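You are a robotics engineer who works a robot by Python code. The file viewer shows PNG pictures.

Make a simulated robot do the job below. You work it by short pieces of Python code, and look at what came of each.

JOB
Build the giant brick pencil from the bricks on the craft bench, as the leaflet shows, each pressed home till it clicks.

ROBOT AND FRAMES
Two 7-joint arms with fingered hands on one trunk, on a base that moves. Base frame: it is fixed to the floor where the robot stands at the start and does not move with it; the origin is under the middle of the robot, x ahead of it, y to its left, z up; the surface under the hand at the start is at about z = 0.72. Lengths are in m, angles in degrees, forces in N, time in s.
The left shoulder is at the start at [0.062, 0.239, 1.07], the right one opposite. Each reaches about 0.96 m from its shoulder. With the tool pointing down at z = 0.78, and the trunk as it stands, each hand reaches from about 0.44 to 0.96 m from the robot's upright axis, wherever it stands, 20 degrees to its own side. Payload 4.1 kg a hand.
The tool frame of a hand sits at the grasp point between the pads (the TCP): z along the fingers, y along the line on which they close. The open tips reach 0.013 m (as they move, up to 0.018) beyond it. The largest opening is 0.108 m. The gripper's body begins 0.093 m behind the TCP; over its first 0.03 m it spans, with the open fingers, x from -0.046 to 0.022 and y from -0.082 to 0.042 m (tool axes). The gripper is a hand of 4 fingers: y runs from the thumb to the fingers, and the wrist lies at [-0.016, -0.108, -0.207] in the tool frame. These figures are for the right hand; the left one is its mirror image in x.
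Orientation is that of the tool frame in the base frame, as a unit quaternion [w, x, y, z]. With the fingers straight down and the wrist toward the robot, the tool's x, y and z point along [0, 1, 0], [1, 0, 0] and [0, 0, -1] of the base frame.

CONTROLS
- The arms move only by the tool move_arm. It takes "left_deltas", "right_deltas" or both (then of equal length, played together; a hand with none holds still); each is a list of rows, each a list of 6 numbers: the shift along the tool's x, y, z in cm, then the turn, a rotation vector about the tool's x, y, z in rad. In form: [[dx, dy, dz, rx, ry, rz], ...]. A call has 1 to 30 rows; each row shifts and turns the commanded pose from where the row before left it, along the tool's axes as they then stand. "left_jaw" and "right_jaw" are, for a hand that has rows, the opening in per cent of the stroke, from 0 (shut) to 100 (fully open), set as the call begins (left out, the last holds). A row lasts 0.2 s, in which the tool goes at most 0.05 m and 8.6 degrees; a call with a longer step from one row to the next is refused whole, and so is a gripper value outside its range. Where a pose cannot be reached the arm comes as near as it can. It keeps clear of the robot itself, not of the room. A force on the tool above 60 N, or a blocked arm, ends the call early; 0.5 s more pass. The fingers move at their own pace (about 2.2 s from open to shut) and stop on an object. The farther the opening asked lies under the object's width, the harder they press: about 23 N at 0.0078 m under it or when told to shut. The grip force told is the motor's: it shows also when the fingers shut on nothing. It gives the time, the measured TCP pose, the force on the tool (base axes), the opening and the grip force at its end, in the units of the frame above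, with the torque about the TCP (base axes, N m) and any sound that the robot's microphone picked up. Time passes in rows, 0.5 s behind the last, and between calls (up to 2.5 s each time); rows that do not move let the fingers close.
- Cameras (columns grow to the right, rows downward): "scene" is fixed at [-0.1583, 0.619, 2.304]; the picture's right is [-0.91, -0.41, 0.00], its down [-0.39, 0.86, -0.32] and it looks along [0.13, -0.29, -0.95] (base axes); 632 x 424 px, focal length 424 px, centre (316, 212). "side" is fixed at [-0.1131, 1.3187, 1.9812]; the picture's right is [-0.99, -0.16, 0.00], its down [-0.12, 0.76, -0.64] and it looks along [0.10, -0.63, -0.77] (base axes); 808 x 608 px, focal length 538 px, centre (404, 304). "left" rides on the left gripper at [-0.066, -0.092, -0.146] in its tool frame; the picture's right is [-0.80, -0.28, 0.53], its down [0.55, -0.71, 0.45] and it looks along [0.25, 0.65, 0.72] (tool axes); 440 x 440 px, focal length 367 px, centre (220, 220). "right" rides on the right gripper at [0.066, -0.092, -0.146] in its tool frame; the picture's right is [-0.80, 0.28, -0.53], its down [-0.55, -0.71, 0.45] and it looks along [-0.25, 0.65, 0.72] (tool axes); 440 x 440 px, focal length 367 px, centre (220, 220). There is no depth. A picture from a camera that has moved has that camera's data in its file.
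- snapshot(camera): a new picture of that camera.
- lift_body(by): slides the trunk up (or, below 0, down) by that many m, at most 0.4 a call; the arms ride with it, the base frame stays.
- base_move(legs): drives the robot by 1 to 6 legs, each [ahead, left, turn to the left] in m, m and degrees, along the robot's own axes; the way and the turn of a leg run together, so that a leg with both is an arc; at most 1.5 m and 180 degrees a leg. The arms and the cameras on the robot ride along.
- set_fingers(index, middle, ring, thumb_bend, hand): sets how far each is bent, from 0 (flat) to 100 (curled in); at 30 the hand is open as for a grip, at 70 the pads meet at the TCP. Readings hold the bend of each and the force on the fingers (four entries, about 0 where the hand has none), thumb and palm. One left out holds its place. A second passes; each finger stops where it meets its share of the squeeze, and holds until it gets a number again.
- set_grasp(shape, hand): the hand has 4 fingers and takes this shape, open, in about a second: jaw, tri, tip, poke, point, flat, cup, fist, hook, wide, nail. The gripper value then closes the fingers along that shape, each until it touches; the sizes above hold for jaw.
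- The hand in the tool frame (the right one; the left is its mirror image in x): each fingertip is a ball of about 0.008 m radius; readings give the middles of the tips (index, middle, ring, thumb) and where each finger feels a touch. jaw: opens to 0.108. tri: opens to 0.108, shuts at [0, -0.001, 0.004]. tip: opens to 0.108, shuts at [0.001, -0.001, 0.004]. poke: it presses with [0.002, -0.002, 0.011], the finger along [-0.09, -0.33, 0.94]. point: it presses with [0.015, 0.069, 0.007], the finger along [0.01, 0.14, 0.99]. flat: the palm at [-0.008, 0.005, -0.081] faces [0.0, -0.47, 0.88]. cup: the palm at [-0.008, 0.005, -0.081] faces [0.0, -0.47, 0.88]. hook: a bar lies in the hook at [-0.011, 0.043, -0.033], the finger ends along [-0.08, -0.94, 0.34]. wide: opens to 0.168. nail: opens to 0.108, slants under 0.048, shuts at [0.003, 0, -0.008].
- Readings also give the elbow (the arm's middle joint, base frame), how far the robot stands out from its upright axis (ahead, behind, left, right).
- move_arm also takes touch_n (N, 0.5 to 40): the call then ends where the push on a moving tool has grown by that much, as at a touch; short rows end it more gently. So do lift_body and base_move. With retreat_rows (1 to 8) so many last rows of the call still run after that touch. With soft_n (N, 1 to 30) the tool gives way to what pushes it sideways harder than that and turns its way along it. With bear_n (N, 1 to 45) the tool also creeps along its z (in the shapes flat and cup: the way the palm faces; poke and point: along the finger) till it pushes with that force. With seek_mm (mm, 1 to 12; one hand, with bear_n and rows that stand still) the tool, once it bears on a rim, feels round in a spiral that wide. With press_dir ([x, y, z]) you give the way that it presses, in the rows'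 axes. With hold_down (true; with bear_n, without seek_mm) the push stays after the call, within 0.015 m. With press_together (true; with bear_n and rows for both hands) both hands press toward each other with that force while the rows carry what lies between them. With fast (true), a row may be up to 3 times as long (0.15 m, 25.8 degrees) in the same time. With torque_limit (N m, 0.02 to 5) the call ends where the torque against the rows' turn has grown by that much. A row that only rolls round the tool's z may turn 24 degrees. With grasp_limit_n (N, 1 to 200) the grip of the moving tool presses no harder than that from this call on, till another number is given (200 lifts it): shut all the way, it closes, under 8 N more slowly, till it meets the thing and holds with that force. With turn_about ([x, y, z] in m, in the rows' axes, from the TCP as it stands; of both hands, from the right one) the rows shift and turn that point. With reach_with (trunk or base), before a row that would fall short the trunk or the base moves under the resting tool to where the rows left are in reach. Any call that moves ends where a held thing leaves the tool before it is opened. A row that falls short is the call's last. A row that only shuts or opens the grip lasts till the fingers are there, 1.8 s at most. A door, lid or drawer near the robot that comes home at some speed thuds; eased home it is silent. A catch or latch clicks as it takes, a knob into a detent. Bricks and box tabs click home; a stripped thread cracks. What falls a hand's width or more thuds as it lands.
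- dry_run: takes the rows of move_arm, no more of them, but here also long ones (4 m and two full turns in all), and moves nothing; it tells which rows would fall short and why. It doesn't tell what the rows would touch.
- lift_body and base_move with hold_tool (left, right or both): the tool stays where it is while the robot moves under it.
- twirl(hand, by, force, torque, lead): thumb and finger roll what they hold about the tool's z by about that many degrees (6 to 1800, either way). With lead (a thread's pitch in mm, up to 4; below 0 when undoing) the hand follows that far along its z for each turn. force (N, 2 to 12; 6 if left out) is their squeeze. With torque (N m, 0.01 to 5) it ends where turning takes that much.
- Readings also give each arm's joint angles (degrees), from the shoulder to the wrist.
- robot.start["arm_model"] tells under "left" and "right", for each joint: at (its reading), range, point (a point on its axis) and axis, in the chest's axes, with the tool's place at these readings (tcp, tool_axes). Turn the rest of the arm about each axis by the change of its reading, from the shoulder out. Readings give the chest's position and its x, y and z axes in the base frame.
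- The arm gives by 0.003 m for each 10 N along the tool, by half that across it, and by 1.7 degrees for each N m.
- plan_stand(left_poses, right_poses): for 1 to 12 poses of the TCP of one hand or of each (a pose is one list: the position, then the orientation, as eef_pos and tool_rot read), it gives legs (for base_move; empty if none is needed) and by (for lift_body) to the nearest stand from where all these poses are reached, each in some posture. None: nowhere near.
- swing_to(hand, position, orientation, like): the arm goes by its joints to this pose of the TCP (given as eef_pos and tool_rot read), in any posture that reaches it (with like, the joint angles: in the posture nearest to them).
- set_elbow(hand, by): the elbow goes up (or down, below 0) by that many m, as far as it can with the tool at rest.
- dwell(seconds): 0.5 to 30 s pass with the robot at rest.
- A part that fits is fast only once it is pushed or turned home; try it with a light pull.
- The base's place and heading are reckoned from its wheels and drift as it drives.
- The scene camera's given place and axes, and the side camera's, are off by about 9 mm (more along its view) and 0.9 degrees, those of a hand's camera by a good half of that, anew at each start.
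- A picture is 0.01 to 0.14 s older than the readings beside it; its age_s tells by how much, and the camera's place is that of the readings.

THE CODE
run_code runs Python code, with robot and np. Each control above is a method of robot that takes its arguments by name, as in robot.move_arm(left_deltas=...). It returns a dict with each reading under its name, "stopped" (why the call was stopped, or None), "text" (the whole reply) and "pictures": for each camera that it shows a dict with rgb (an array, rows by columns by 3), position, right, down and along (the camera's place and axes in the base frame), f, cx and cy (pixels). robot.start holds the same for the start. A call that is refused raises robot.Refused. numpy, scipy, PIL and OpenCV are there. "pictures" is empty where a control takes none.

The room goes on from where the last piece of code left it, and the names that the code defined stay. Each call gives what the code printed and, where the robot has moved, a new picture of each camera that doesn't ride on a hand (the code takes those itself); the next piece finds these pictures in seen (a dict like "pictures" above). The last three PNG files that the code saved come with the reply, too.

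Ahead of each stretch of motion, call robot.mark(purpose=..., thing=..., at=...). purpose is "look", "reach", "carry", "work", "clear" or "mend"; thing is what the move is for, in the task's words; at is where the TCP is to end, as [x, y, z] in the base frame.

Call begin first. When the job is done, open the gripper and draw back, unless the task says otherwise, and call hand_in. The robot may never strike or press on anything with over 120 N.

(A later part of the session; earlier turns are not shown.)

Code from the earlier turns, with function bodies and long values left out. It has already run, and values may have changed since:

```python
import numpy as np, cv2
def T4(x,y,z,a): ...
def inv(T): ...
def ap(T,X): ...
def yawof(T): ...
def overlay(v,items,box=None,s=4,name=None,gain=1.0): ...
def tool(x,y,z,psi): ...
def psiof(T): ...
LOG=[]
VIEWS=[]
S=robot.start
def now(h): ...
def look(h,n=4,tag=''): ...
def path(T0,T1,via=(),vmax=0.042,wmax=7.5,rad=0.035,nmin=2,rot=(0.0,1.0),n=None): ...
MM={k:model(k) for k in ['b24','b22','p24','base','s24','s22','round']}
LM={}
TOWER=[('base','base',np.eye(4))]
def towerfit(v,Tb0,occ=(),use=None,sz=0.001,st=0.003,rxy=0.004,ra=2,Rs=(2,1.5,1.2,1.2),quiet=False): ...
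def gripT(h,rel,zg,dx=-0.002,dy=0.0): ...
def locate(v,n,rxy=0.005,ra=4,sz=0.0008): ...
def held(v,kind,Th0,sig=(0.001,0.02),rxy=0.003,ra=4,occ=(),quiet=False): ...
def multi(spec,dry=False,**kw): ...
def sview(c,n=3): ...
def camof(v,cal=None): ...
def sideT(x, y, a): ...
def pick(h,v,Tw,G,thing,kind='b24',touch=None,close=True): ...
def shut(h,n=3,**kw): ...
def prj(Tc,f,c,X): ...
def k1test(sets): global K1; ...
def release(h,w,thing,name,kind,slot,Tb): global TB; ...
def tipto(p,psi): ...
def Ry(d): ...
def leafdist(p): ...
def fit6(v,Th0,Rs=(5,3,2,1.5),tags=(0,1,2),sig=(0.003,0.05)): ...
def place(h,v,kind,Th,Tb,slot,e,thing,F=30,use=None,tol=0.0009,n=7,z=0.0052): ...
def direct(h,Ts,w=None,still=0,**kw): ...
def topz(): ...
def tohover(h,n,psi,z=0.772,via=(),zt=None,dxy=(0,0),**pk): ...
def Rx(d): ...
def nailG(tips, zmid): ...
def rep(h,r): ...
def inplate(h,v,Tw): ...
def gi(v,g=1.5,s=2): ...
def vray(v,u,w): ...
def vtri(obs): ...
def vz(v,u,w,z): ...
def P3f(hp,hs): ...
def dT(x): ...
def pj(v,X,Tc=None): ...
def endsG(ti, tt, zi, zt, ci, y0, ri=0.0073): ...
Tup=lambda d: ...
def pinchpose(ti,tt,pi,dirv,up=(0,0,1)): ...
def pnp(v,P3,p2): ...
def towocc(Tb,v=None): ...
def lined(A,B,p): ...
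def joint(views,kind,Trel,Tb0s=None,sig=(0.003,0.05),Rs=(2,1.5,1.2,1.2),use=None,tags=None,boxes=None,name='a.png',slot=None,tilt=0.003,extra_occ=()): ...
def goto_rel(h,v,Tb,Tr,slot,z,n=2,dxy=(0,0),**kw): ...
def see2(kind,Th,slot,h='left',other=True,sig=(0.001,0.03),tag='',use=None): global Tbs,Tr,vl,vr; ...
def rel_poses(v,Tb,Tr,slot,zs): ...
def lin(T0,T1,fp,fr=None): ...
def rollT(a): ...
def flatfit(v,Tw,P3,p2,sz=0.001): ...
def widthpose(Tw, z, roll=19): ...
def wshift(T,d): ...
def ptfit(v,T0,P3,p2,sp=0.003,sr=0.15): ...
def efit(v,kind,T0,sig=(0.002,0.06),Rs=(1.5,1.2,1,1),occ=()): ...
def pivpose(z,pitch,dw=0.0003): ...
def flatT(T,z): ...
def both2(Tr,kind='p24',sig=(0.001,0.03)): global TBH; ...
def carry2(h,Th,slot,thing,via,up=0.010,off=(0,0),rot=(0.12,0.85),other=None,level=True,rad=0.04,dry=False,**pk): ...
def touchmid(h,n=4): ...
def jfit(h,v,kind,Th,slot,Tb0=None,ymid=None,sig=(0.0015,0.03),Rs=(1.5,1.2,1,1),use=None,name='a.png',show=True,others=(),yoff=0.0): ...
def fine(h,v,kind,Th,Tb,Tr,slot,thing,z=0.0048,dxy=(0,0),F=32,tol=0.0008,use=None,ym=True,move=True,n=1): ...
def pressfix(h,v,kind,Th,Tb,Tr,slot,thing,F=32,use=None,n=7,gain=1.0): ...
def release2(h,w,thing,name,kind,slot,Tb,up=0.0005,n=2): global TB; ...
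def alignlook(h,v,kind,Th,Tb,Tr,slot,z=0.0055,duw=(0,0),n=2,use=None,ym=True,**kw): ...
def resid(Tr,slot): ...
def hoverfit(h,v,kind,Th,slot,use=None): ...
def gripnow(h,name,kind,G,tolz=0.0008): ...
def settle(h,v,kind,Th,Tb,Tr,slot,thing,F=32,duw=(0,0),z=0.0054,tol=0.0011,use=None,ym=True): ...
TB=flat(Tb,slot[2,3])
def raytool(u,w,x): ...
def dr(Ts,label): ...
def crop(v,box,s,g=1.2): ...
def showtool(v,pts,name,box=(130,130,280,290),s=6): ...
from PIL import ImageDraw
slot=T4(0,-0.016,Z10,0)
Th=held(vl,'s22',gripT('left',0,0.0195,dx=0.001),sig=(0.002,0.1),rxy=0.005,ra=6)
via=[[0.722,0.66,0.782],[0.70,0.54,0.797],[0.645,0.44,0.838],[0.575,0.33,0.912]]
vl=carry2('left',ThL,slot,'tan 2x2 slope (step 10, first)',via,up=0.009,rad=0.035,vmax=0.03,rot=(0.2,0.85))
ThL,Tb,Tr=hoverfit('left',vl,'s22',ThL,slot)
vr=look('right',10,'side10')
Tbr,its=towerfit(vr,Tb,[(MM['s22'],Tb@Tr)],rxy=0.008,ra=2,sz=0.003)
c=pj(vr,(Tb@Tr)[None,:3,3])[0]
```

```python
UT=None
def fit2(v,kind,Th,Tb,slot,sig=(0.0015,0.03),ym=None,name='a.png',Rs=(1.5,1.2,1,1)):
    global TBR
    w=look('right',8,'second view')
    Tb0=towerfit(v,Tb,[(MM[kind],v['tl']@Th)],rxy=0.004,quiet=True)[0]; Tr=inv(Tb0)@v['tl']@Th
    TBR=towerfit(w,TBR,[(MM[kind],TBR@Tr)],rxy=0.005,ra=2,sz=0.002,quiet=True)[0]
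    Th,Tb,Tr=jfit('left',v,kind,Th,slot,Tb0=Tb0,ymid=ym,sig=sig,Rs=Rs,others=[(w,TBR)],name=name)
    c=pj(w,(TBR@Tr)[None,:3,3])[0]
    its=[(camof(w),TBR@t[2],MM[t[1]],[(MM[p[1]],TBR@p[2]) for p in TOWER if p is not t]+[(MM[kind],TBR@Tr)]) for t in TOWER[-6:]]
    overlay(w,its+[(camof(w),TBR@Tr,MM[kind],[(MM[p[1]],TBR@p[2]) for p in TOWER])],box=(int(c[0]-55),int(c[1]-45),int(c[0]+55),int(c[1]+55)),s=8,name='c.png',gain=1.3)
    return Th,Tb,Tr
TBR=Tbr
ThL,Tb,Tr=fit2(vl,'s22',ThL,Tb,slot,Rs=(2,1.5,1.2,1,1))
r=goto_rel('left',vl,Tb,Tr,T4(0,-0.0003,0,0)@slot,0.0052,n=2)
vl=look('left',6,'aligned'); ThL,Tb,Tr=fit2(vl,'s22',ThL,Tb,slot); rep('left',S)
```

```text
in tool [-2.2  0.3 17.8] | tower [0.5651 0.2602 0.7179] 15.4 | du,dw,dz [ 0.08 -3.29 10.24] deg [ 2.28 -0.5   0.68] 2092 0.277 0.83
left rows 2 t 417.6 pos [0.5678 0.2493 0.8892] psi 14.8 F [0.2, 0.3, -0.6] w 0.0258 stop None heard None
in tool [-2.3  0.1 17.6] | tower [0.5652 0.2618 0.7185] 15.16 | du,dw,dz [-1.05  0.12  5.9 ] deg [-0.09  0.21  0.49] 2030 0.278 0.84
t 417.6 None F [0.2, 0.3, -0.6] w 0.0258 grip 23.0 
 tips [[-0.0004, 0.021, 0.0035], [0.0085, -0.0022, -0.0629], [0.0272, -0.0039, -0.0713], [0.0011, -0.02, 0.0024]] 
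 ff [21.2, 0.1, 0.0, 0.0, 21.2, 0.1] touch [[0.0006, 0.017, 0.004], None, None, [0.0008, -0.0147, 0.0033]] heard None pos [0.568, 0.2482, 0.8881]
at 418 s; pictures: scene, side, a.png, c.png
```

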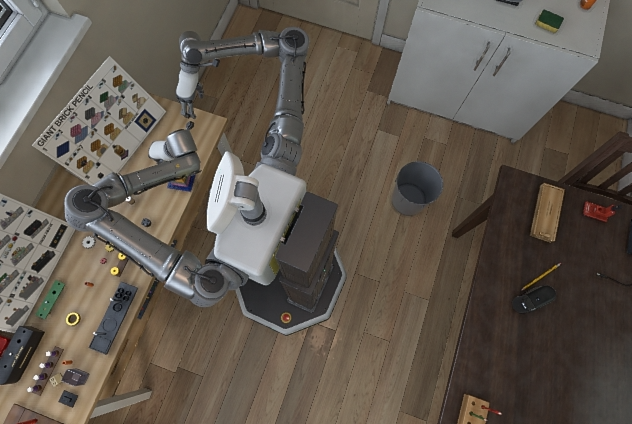

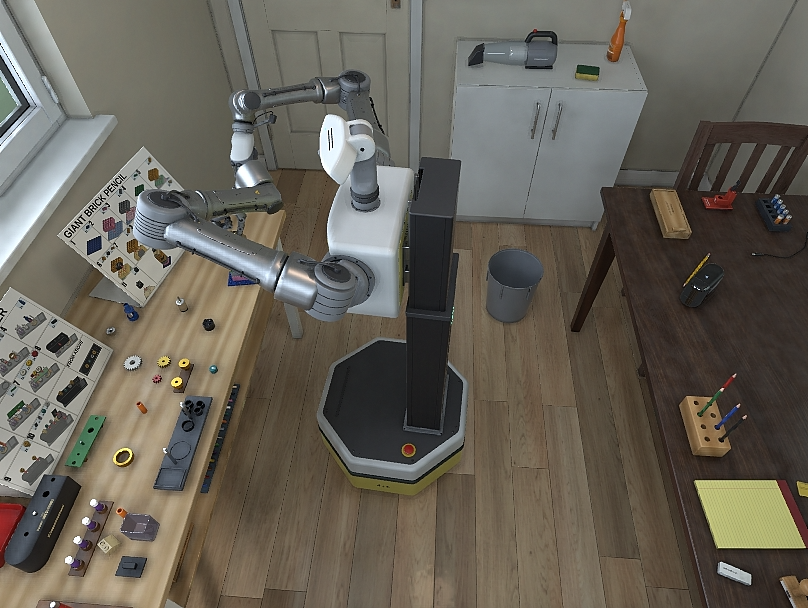

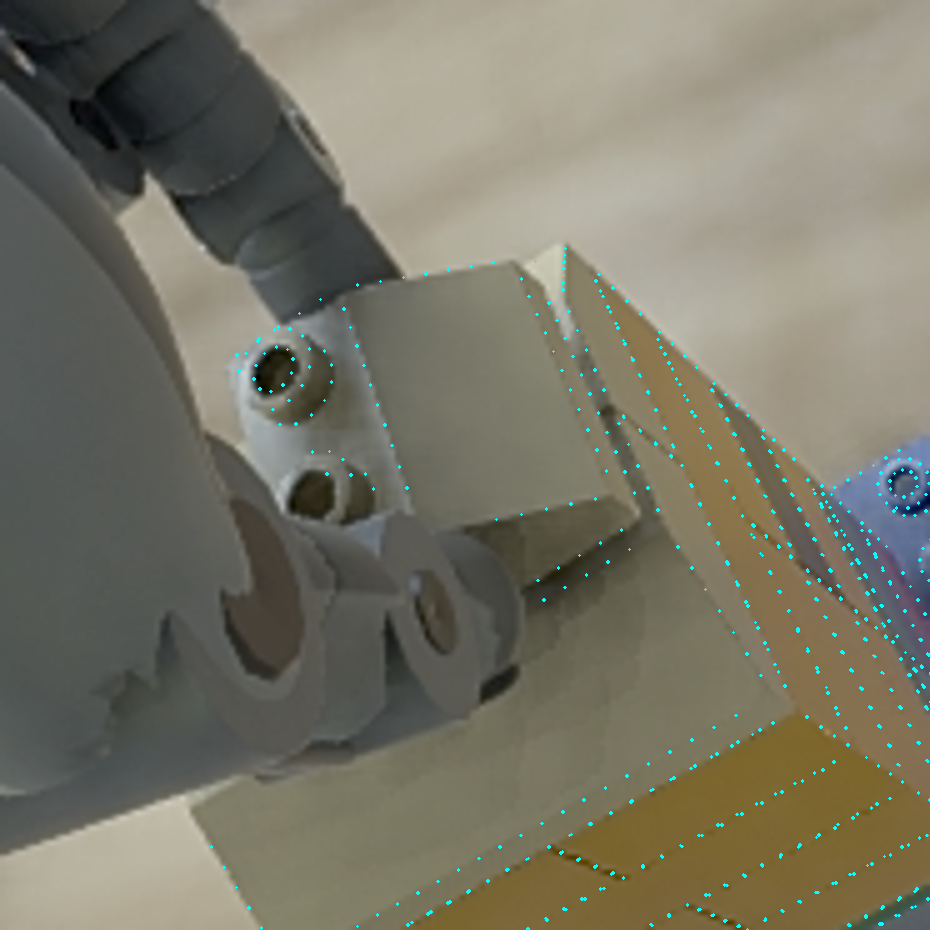

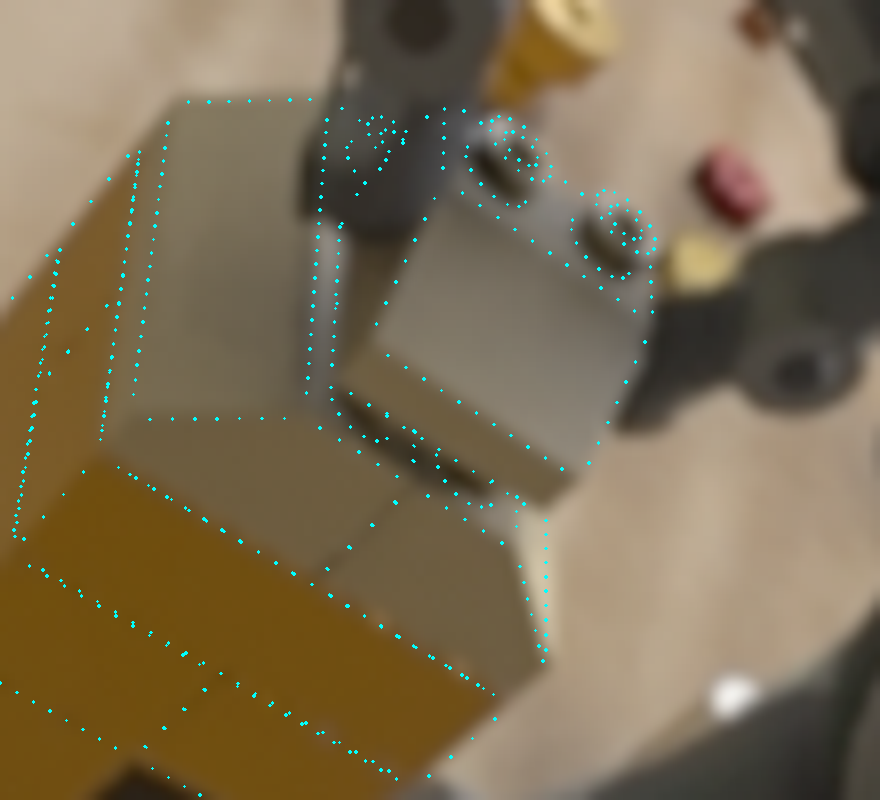

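```python
print('brick centre at contact height, tool mm',(ap(ThL,np.array([[0,0,0.0138]]))*1000).round(2))
print([(q['time_s'],round((q['left_touch'][0][1]+q['left_touch'][3][1])*500,2)) for q in LOG[-4:] if q.get('left_touch') and q['left_touch'][0]])
A=fit2(vl,'s22',ThL,Tb,slot,ym=0.0011)
w=[v for v in VIEWS if v.get('tag')=='second view'][-1]
for use in (None,['T1','T2','Y8a','Y8b'],['T1','T2','Y8a','Y8b','Y7a','Y7b','blk','Y22']):
    for ym in (None,0.0011):
        _=jfit('left',vl,'s22',ThL,slot,Tb0=Tb,ymid=ym,use=use,others=[(w,TBR)],show=False)
    _=jfit('left',vl,'s22',ThL,slot,Tb0=Tb,ymid=0.0011,use=use,show=False); print()
```

```text
brick centre at contact height, tool mm [[-2.58  0.39  3.86]]
[(408.4, -0.35), (411.3, 1.0), (415.9, 1.5), (417.6, 1.15)]
in tool [-1.9  0.9 18.6] | tower [0.5653 0.2619 0.7181] 15.17 | du,dw,dz [-0.45  0.34  5.37] deg [-0.46 -0.07  0.08] 2044 0.284 0.84
in tool [-2.3  0.1 17.6] | tower [0.5652 0.2618 0.7185] 15.15 | du,dw,dz [-1.08  0.11  5.92] deg [0.   0.27 0.51] 2035 0.277 0.84
in tool [-1.9  0.9 18.6] | tower [0.5653 0.262  0.7181] 15.17 | du,dw,dz [-0.46  0.33  5.39] deg [-0.45 -0.06  0.09] 2043 0.284 0.84
in tool [-1.9  0.8 18.9] | tower [0.5652 0.2618 0.7189] 15.16 | du,dw,dz [-0.25  0.51  4.35] deg [-0.46  0.45  0.18] 1060 0.269 0.85

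in tool [-2.2  0.3 18. ] | tower [0.5653 0.262  0.7183] 15.07 | du,dw,dz [-0.93  0.12  5.77] deg [-0.13  0.27  0.56] 475 0.214 0.89
in tool [-1.9  0.9 18.8] | tower [0.5654 0.2622 0.7179] 15.11 | du,dw,dz [-0.55  0.24  5.46] deg [-0.43  0.17  0.25] 490 0.246 0.89
in tool [-1.9  0.8 18.9] | tower [0.5653 0.2619 0.7186] 15.08 | du,dw,dz [-0.31  0.4   4.63] deg [-0.46  0.47  0.25] 232 0.195 0.87

in tool [-2.2  0.3 18. ] | tower [0.5655 0.2618 0.7182] 15.09 | du,dw,dz [-1.03  0.09  5.92] deg [-0.08  0.31  0.54] 597 0.225 0.87
in tool [-1.9  0.9 18.8] | tower [0.5656 0.262  0.7176] 15.11 | du,dw,dz [-0.64  0.22  5.67] deg [-0.34  0.09  0.21] 612 0.241 0.87
in tool [-1.9  0.8 18.9] | tower [0.5654 0.2618 0.7184] 15.09 | du,dw,dz [-0.37  0.38  4.75] deg [-0.39  0.49  0.25] 304 0.215 0.86
at 418 s; pictures: a.png, c.png
```

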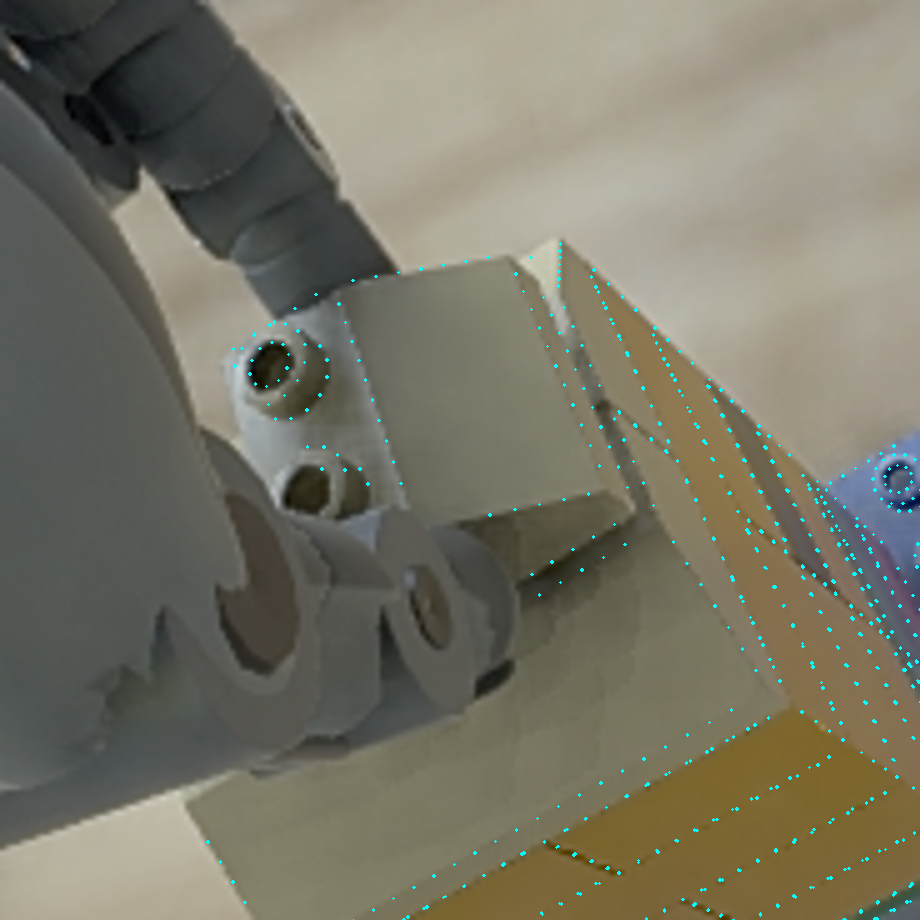

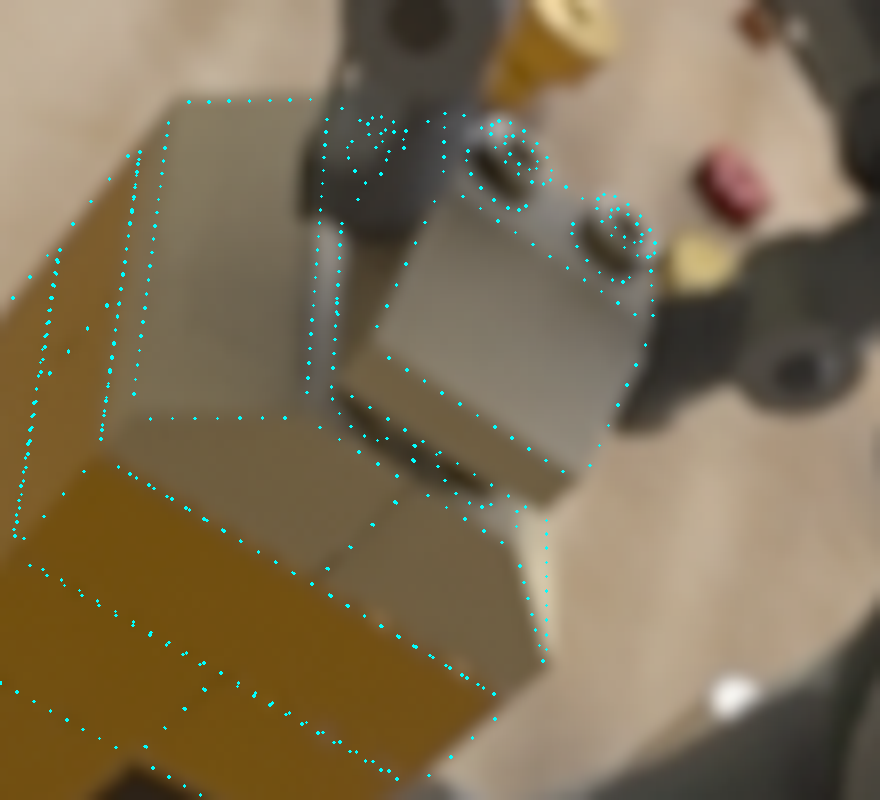

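```python
ThL,Tb,Tr=A; Tr=T4(-0.00015,0,0,0)@Tr
vl,ThL,Tb,Tr,ok=pressfix('left',vl,'s22',ThL,Tb,Tr,slot,'tan 2x2 slope (step 10, first)',F=24); print(ok); rep('left',S)
ThL,Tb,Tr=fit2(vl,'s22',ThL,Tb,slot,Rs=(2,1.5,1.2,1,1),name='b.png')
```

```text
press t 419.5 HEARD click F [-3.3, 0.2, 22.8] M [0.03, 0.03, 0.02] ff [23.4, 0.1, 0.0, 0.1, 25.9, 0.1] touch [[-0.0007, 0.0163, 0.0029], None, None, [0.0007, -0.0159, 0.0026]] None
in tool [-2.  -0.1 16.7] | tower [0.5651 0.2611 0.7188] 15.03 | du,dw,dz [-0.37 -0.47  0.23] deg [-0.51 -0.   -0.13] 1045 0.265 0.85
True
t 419.5 None F [-3.3, 0.2, 22.8] w 0.0277 grip 23.3 
 tips [[-0.0003, 0.0198, 0.0032], [0.0085, -0.0022, -0.0629], [0.0272, -0.0039, -0.0713], [0.0011, -0.0211, 0.0022]] 
 ff [23.4, 0.1, 0.0, 0.1, 25.9, 0.1] touch [[-0.0007, 0.0163, 0.0029], None, None, [0.0007, -0.0159, 0.0026]] heard click pos [0.5685, 0.2474, 0.8828]
in tool [-2.3 -0.7 16. ] | tower [0.5652 0.2612 0.7183] 15.0 | du,dw,dz [-1.16 -0.94  1.53] deg [-0.41  0.46 -0.07] 1961 0.282 0.83
at 420 s; pictures: scene, side, b.png, c.png
```

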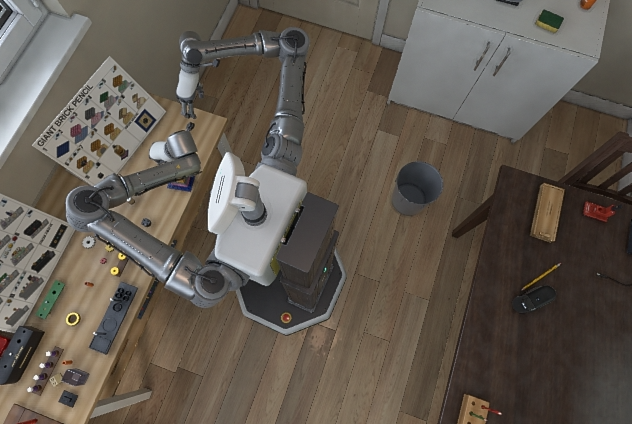

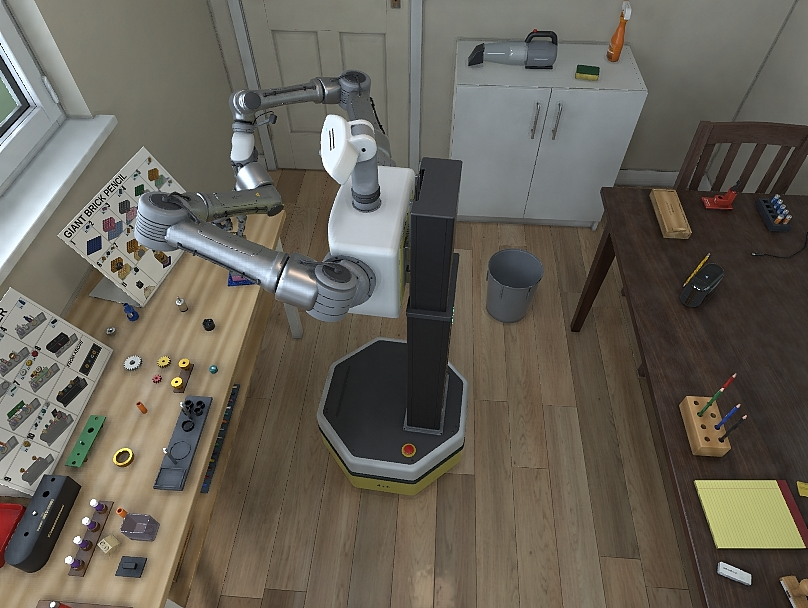

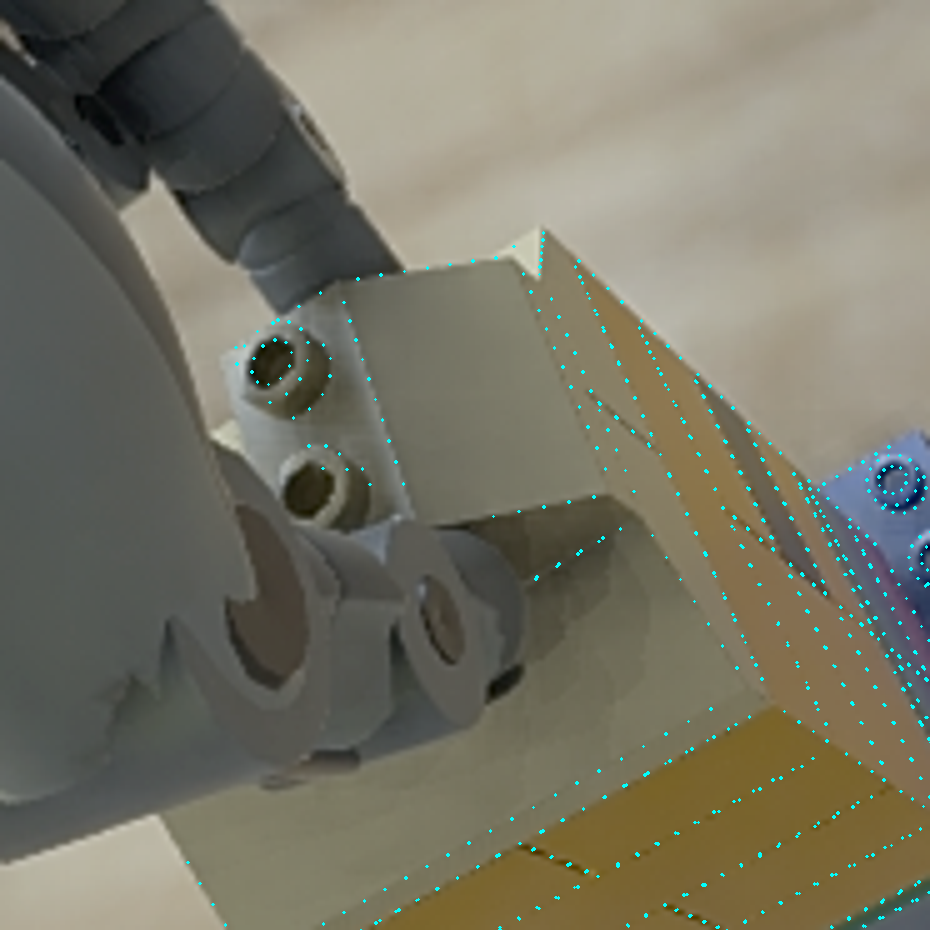

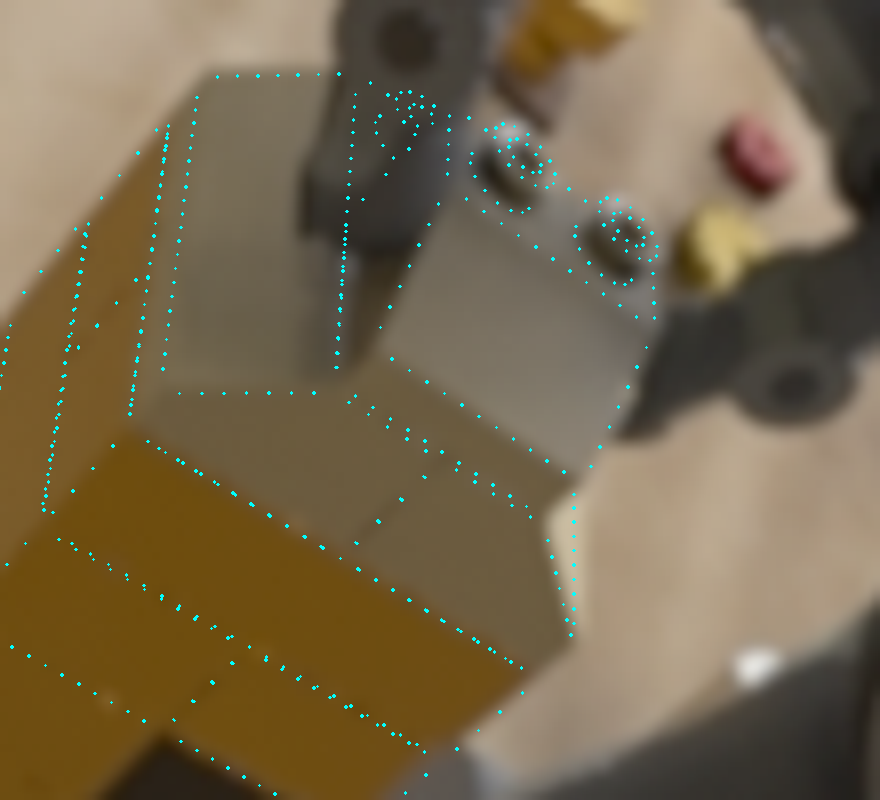

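```python
Tb=towerfit(vl,Tb,[(MM['s22'],Tb@slot)],quiet=True)[0]
vl=release2('left',0.038,'tan 2x2 slope (step 10, first)','S1','s22',slot,Tb,up=0.0)
print(TB[:3,3].round(4),yawof(TB),topz())
T0=now('left'); q=LM['S2']
TsL=path(T0,tool(q[0],q[1]+0.002,0.802,-33),via=[[T0[0,3],T0[1,3],0.928],[0.60,1.02,0.85]],rad=0.014,rot=(0.15,0.85),vmax=0.046,wmax=8)
print(len(TsL),[np.round(T[:3,3],3).tolist()+[round(psiof(T))] for T in TsL])
robot.mark(purpose='reach',thing='tan 2x2 slope (step 10, second)',at=[float(q[0]),float(q[1]),0.738])
r=multi({'left':(TsL,None)})
vl=look('left',8,'hoverS2'); TwS2=locate(vl,'S2',rxy=0.012,ra=20)
overlay(vl,[(camof(vl),TwS2,MM['s22'])],box=(0,0,440,440),s=2,name='b.png',gain=1.1)
overlay(vl,[(camof(vl),TwS2,MM['s22'])],s=8,name='c.png',gain=1.1)
```

```text
ease [-0.016 -0.038 -1.072  0.     0.     0.   ] F [1.0, -0.6, 2.3] [22.1, 0.0, 0.1, 0.1, 21.7, 0.1] None None
open t 421.7 w 0.0403 F [0.3, -0.4, 0.7] [0.1, 0.0, 0.0, 0.1, 0.1, 0.0] None
tower top [0.5662 0.2613 0.885 ] dz mm -1.52 yaw 14.48 tilt [ 0.02 -0.14] 184 0.258 0.77
[0.5662 0.2613 0.7201] 14.479271446683937 0.891
23 [[0.569, 0.248, 0.883, 15], [0.569, 0.248, 0.898, 15], [0.569, 0.262, 0.927, 15], [0.571, 0.306, 0.922, 15], [0.573, 0.351, 0.918, 14], [0.575, 0.395, 0.913, 11], [0.576, 0.439, 0.909, 8], [0.578, 0.484, 0.904, 4], [0.58, 0.528, 0.9, 1], [0.582, 0.573, 0.895, -2], [0.584, 0.617, 0.891, -6], [0.585, 0.661, 0.886, -9], [0.587, 0.706, 0.882, -12], [0.589, 0.75, 0.877, -16], [0.591, 0.795, 0.873, -19], [0.593, 0.839, 0.868, -22], [0.594, 0.883, 0.864, -26], [0.596, 0.928, 0.859, -29], [0.598, 0.972, 0.855, -33], [0.6, 1.017, 0.849, -33], [0.599, 1.056, 0.829, -33], [0.598, 1.089, 0.81, -33], [0.598, 1.102, 0.802, -33]]
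left hand would fall short: row 8, 9, 10, 11, 12, 13, 14, 15, 16, 17, 18, 19, 20, 21, 22 (row 8: joint 3, 4 at its end (1 is at the shoulder); short by 0.048 m and 3.0 degrees; another posture of the arm reaches the last pose; with reach_with the robot looks for a place from which the rows are in reach)
left fingertips at the last pose, as now bent (base frame): [[0.62, 1.087, 0.795], [0.601, 1.111, 0.859], [0.608, 1.127, 0.866], [0.577, 1.118, 0.796]]
<string>:156: RuntimeWarning: Mean of empty slice.
Traceback (most recent call last):
  File "code255", line 10, in <module>
    vl=look('left',8,'hoverS2'); TwS2=locate(vl,'S2',rxy=0.012,ra=20)
                                      ~~~~~~^^^^^^^^^^^^^^^^^^^^^^^^^
  File "code42", line 7, in held
    b=coarse(v,Tcb,MM[kind],0,0,0,0,rxy=rxy,ra=ra,sxy=0.0005,sa=1,occ=[(m,inv(Th0)@T) for m,T in occ]); T1=Th0@T4(b[1],b[2],0,b[3])
                                                                                                                  ~^^^
IndexError: tuple index out of range
at 422 s; pictures: scene, side, a.png
```

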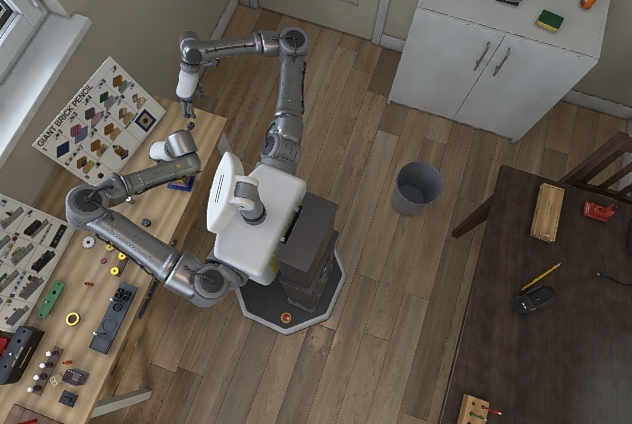

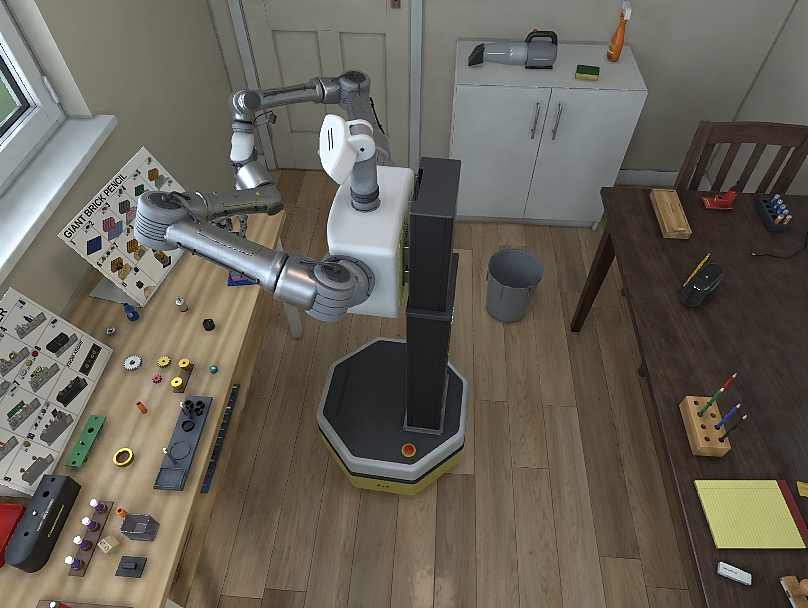

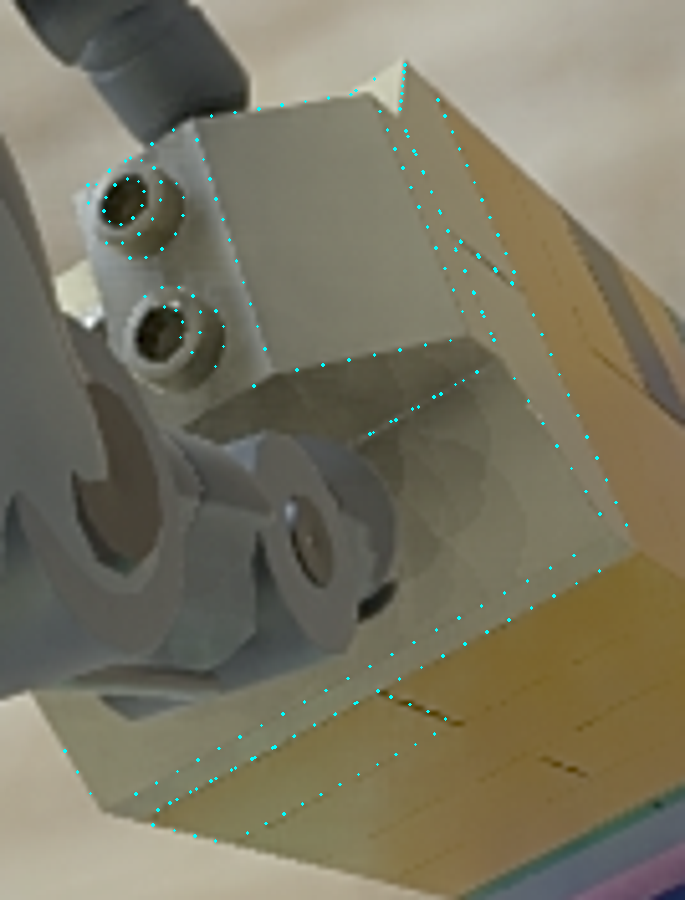

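```python
T0=now('left'); q=LM['S2']
for xm in (0.64,0.68):
    TsL=path(T0,tool(q[0],q[1]+0.002,0.802,-33),via=[[T0[0,3],T0[1,3],0.928],[xm,0.58,0.885],[0.605,1.02,0.85]],rad=0.014,rot=(0.07,0.5),vmax=0.046,wmax=8)
    print(len(TsL)); dr(TsL,'go %.2f'%xm)
    Tg=tool(q[0],q[1],0.738,-30)
    dr(TsL[::4]+[TsL[-1],Tg,T4(0,0,0.08,0)@Tg,tool(0.60,0.9,0.81,-45),tool(0.69,0.70,0.80,-80),tool(0.66,0.47,0.83,-125),tool(0.57,0.33,0.92,-165),tool(0.562,0.277,0.885,-165)],'and back')
```

```text
23
go 0.64 : every row is in reach
 

and back : every row is in reach
 

23
go 0.68 : every row is in reach
 

and back : every row is in reach
at 422 s; pictures: scene, side
```

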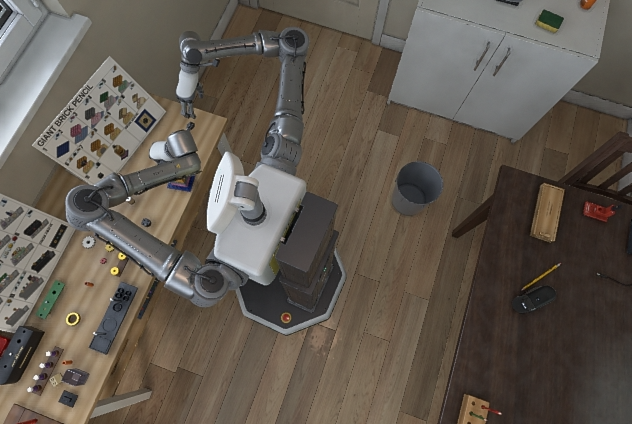

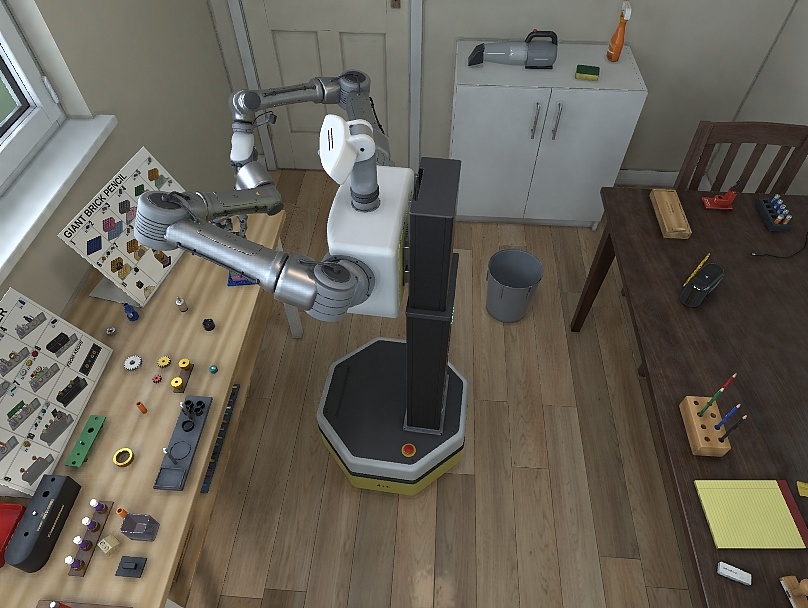

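```python
TsL=path(T0,tool(q[0],q[1]+0.002,0.802,-33),via=[[T0[0,3],T0[1,3],0.928],[0.66,0.58,0.885],[0.605,1.02,0.85]],rad=0.014,rot=(0.07,0.5),vmax=0.046,wmax=8)
robot.mark(purpose='reach',thing='tan 2x2 slope (step 10, second)',at=[float(q[0]),float(q[1]),0.738])
r=multi({'left':(TsL,None)})
vl=look('left',8,'hoverS2'); TwS2=locate(vl,'S2',rxy=0.012,ra=20)
overlay(vl,[(camof(vl),TwS2,MM['s22'])],box=(0,0,440,440),s=2,name='b.png',gain=1.1)
overlay(vl,[(camof(vl),TwS2,MM['s22'])],s=8,name='c.png',gain=1.1)
```

```text
left rows 22 t 427.3 pos [0.6026 1.1044 0.7993] err mm [ 5.   2.1 -2.7] psi -33.15 tilt [ 0.01 -0.44] F [0.2, -0.2, -0.2] w 0.0378 q [ 65.  91. -92.  55. 155. -58. -77.]
stop None heard None
held: in tool mm [-17.61  -6.98  80.27] | world [0.5871 1.0929 0.7191] yaw -8.4 tilt [ 0. -0.] 67 0.327 0.82
at 427 s; pictures: scene, side, b.png, c.png
```

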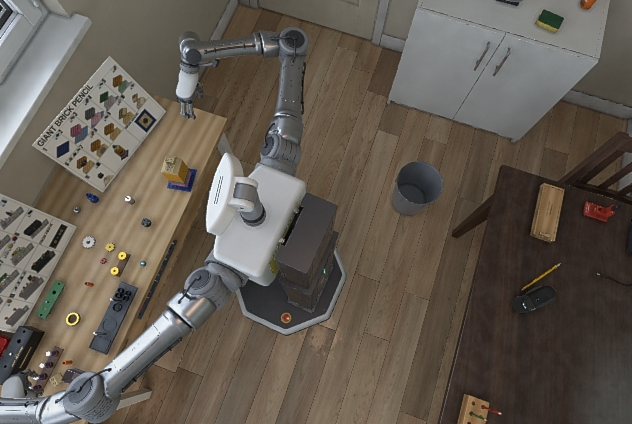

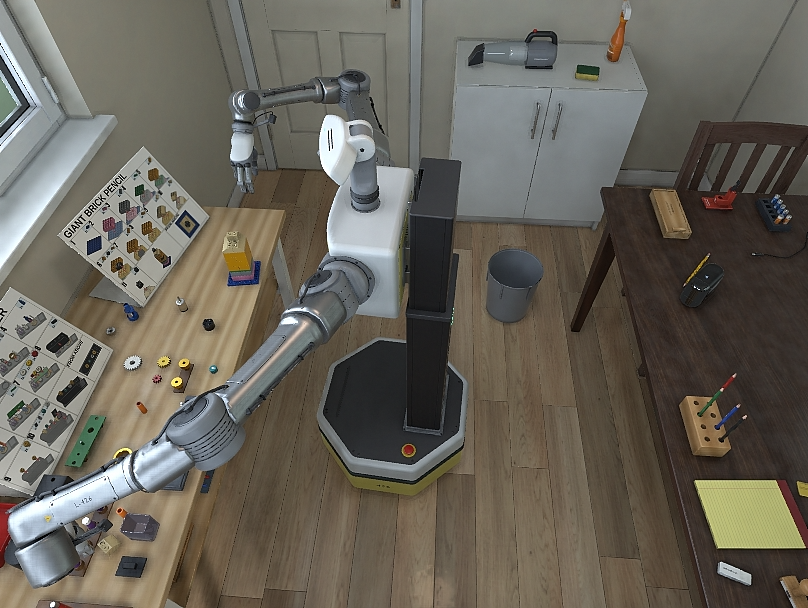

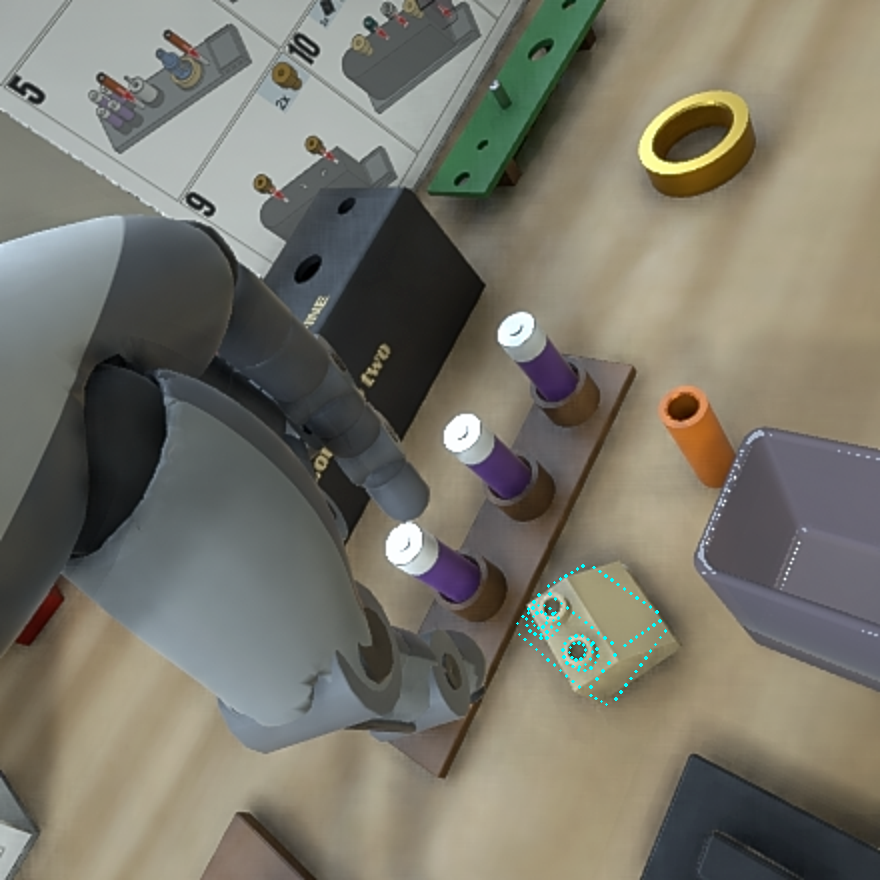

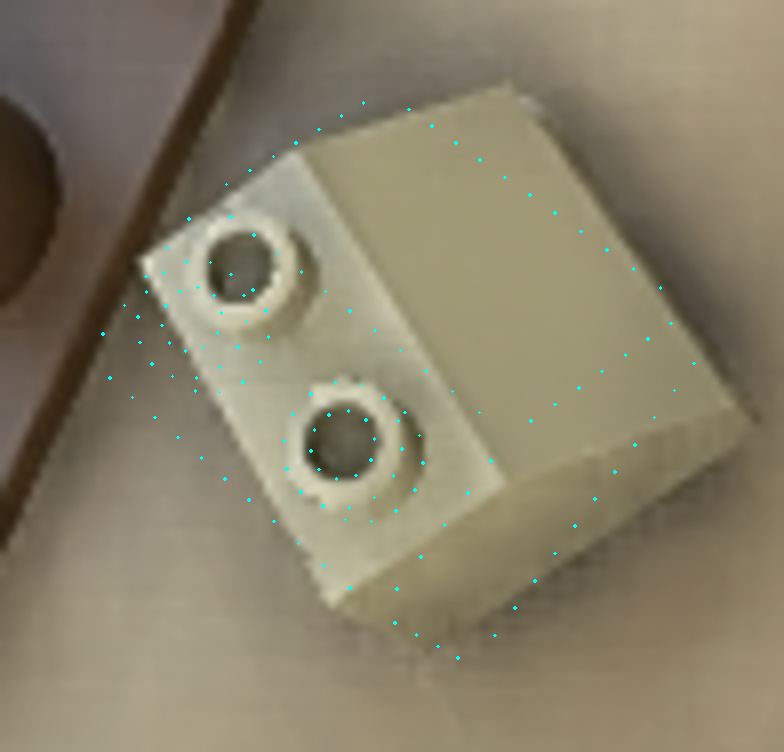

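```python
a=vz(vl,276,303.3,0.7426); b=vz(vl,288.8,325,0.7426); print(a,b,np.linalg.norm(a-b))
yaw=np.degrees(np.arctan2(a[1]-b[1],a[0]-b[0])); c=(a+b)/2-0.008*np.array([-np.sin(np.radians(yaw)),np.cos(np.radians(yaw)),0])
LM['S2']=np.array([c[0],c[1],0,yaw]); TwS2=locate(vl,'S2',rxy=0.004,ra=6)
overlay(vl,[(camof(vl),TwS2,MM['s22'])],s=8,name='c.png',gain=1.1)
Ti=inv(TwS2)
def vert(top,bot,zb):
    B=vz(vl,*bot,zb); zs=np.arange(0.73,0.81,0.0005); uv=pj(vl,np.c_[np.full(len(zs),B[0]),np.full(len(zs),B[1]),zs]); k=np.linalg.norm(uv-top,axis=1).argmin(); return B,zs[k],np.linalg.norm(uv[k]-top)
for nm,p,z in [('pin1',(258.5,165),0.774),('pin2',(231.5,216.5),0.774),('pin3',(202.5,272),0.774),('tube',(340.5,202.5),0.763),('boxA',(349,281),0.77),('boxB',(377,215),0.77),('lid',(346.5,378),0.724),('rackA',(317,186),0.722),('rackB',(221,387),0.722)]:
    print(nm,vz(vl,*p,z).round(4),(ap(Ti,vz(vl,*p,z)[None])[0]*1000).round(1))
print('box corner',vert(np.array([349,281]),(373,318),0.7192)); print('pin2',vert(np.array([231.5,216.5]),(262,246),0.724)); print('tube',vert(np.array([340.5,202.5]),(358,235),0.7192))
```

```text
[0.59473615 1.09430689 0.7426    ] [0.58050826 1.10168255 0.7426    ] 0.016026012768290465
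held: in tool mm [-20.89  -8.5   80.55] | world [0.5841 1.091  0.7188] yaw -27.25 tilt [-0.02 -0.01] 136 0.196 0.86
pin1 [0.6387 1.0217 0.774 ] [ 80.3 -36.5  55.2]
pin2 [0.6354 1.0616 0.774 ] [59.1 -2.6 55.2]
pin3 [0.632  1.1014 0.774 ] [37.8 31.3 55.2]
tube [0.5788 1.0269 0.763 ] [ 24.7 -59.4  44.2]
boxA [0.5504 1.0688 0.77  ] [-19.7 -35.1  51.2]
boxB [0.5536 1.0311 0.77  ] [  0.4 -67.2  51.2]
lid [0.5447 1.1101 0.724 ] [-43.8  -1.    5.2]
rackA [0.6243 1.0017 0.722 ] [ 76.6 -60.9   3.2]
rackB [0.6115 1.1587 0.722 ] [-6.6 72.7  3.2]
box corner (array([0.54792953, 1.07277909, 0.7192    ]), np.float64(0.7784999999999946), np.float64(5.157539650778785))
pin2 (array([0.63862237, 1.06124679, 0.724     ]), np.float64(0.7704999999999955), np.float64(0.8622942636719355))
tube (array([0.57958594, 1.02717238, 0.7192    ]), np.float64(0.7624999999999964), np.float64(1.2728123817242734))
at 427 s; pictures: c.png
```

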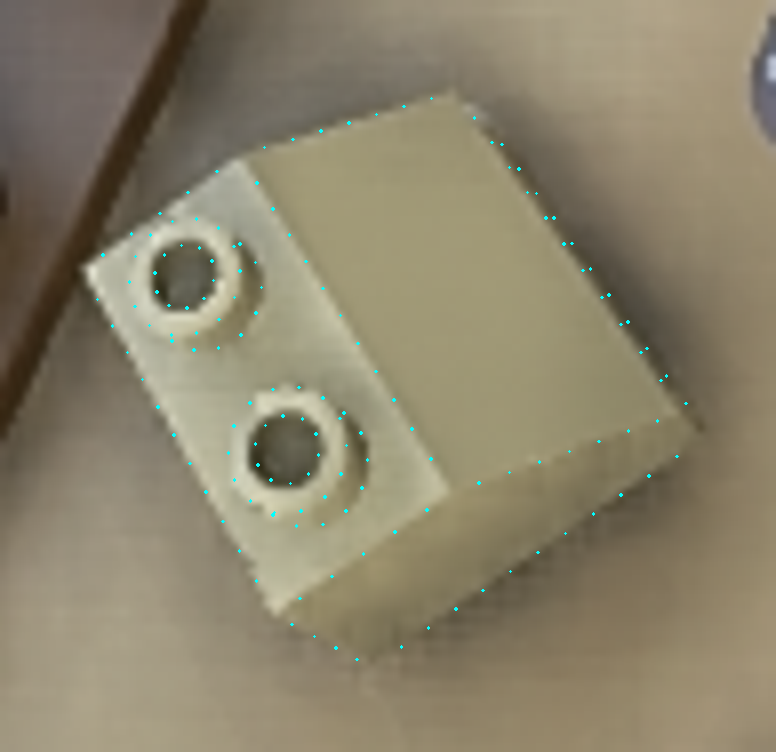

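```python
Tct=inv(vl['tl'])@camof(vl)
for w_,y0,pip,dip in [(24.5,18.7,(183,177.8),(213,215)),(41.6,27.7,(178.7,170.3),(208,205.7)),(72,43.5,(171.5,159),(201,190))]:
    for x in (-0.0175,-0.019,-0.0205):
        print(w_,y0,x,'PIP',raytool(*pip,x).round(1)[1:],'DIP',raytool(*dip,x).round(1)[1:])
print(S['left_fingertips'])
crop(vl,(300,340,440,440),6,2.0).save('a.png')
print('lid handle',(ap(Ti,vz(vl,355,416,0.73)[None])*1000).round(1),(ap(Ti,vz(vl,355,416,0.735)[None])*1000).round(1))
print('pin cap dia',np.linalg.norm(vz(vl,222,217,0.771)-vz(vl,241,216,0.771)))
```

```text
24.5 18.7 -0.0175 PIP [ 44.5 -28.7] DIP [31.3 -6.2]
24.5 18.7 -0.019 PIP [ 40.1 -32.3] DIP [ 27.2 -10.5]
24.5 18.7 -0.0205 PIP [ 35.6 -35.9] DIP [ 23.2 -14.8]
41.6 27.7 -0.0175 PIP [ 49.1 -30.8] DIP [37.4 -8.2]
41.6 27.7 -0.019 PIP [ 44.5 -34.4] DIP [ 33.1 -12.4]
41.6 27.7 -0.0205 PIP [ 39.8 -37.9] DIP [ 28.9 -16.7]
72 43.5 -0.0175 PIP [ 55.1 -35. ] DIP [49.8 -9.4]
72 43.5 -0.019 PIP [ 50.3 -38.4] DIP [ 45.1 -13.7]
72 43.5 -0.0205 PIP [ 45.6 -41.8] DIP [ 40.5 -17.9]
[[-0.0002, 0.0264, 0.0048], [0.0091, -0.0032, -0.0513], [0.0276, -0.0079, -0.0594], [0.0018, -0.0269, 0.0034]]
lid handle [[-62.1   5.   11.2]] [[-62.9   4.1  16.2]]
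pin cap dia 0.014837854912387162
at 427 s; pictures: a.png
```

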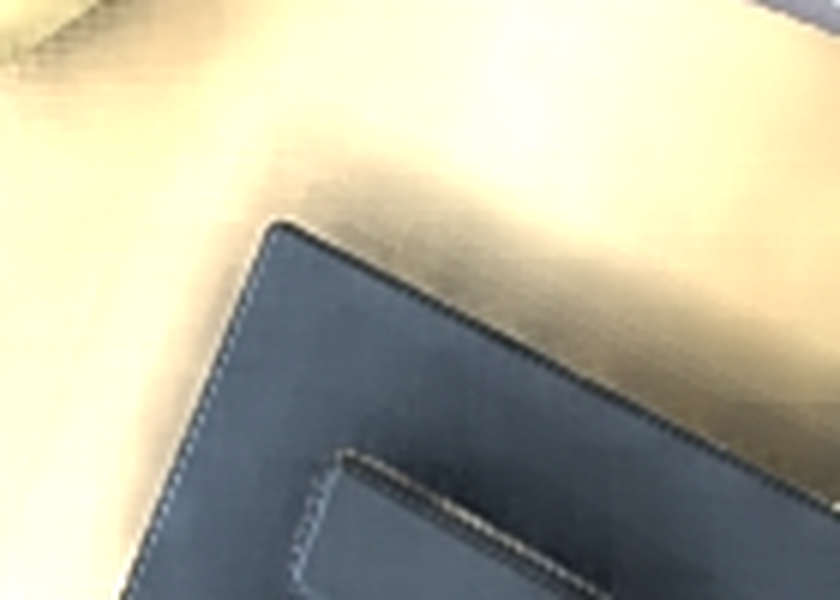

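```python
idx=[i for i,v in enumerate(VIEWS) if v.get('tag')=='second view'][1]; w=VIEWS[idx]; vleft=[v for v in VIEWS[:idx] if v['hand']=='left'][-1]
Tb_,_=towerfit(vleft,TB,rxy=0.004,quiet=True,use=[t[0] for t in TOWER[:-1]]); Tbr_,_=towerfit(w,TBR,rxy=0.004,quiet=True,use=[t[0] for t in TOWER[:-1]])
Tl=Tbr_@inv(Tb_)@vleft['tl']
box=(240,10,400,150); s=6; im=crop(w,box,s,2.2); d=ImageDraw.Draw(im)
for y in range(-60,70,10):
    for z in range(10,-90,-10):
        u,v_=pj(w,ap(Tl,np.array([[-0.009,y/1000,z/1000]])))[0]; x,yy=(u+.5-box[0])*s,(v_+.5-box[1])*s
        d.ellipse((x-2,yy-2,x+2,yy+2),fill='red' if y==50 else ('yellow' if z==-30 or y==0 else 'cyan'))
im.save('a.png')
```

```text
at 427 s; pictures: a.png
```

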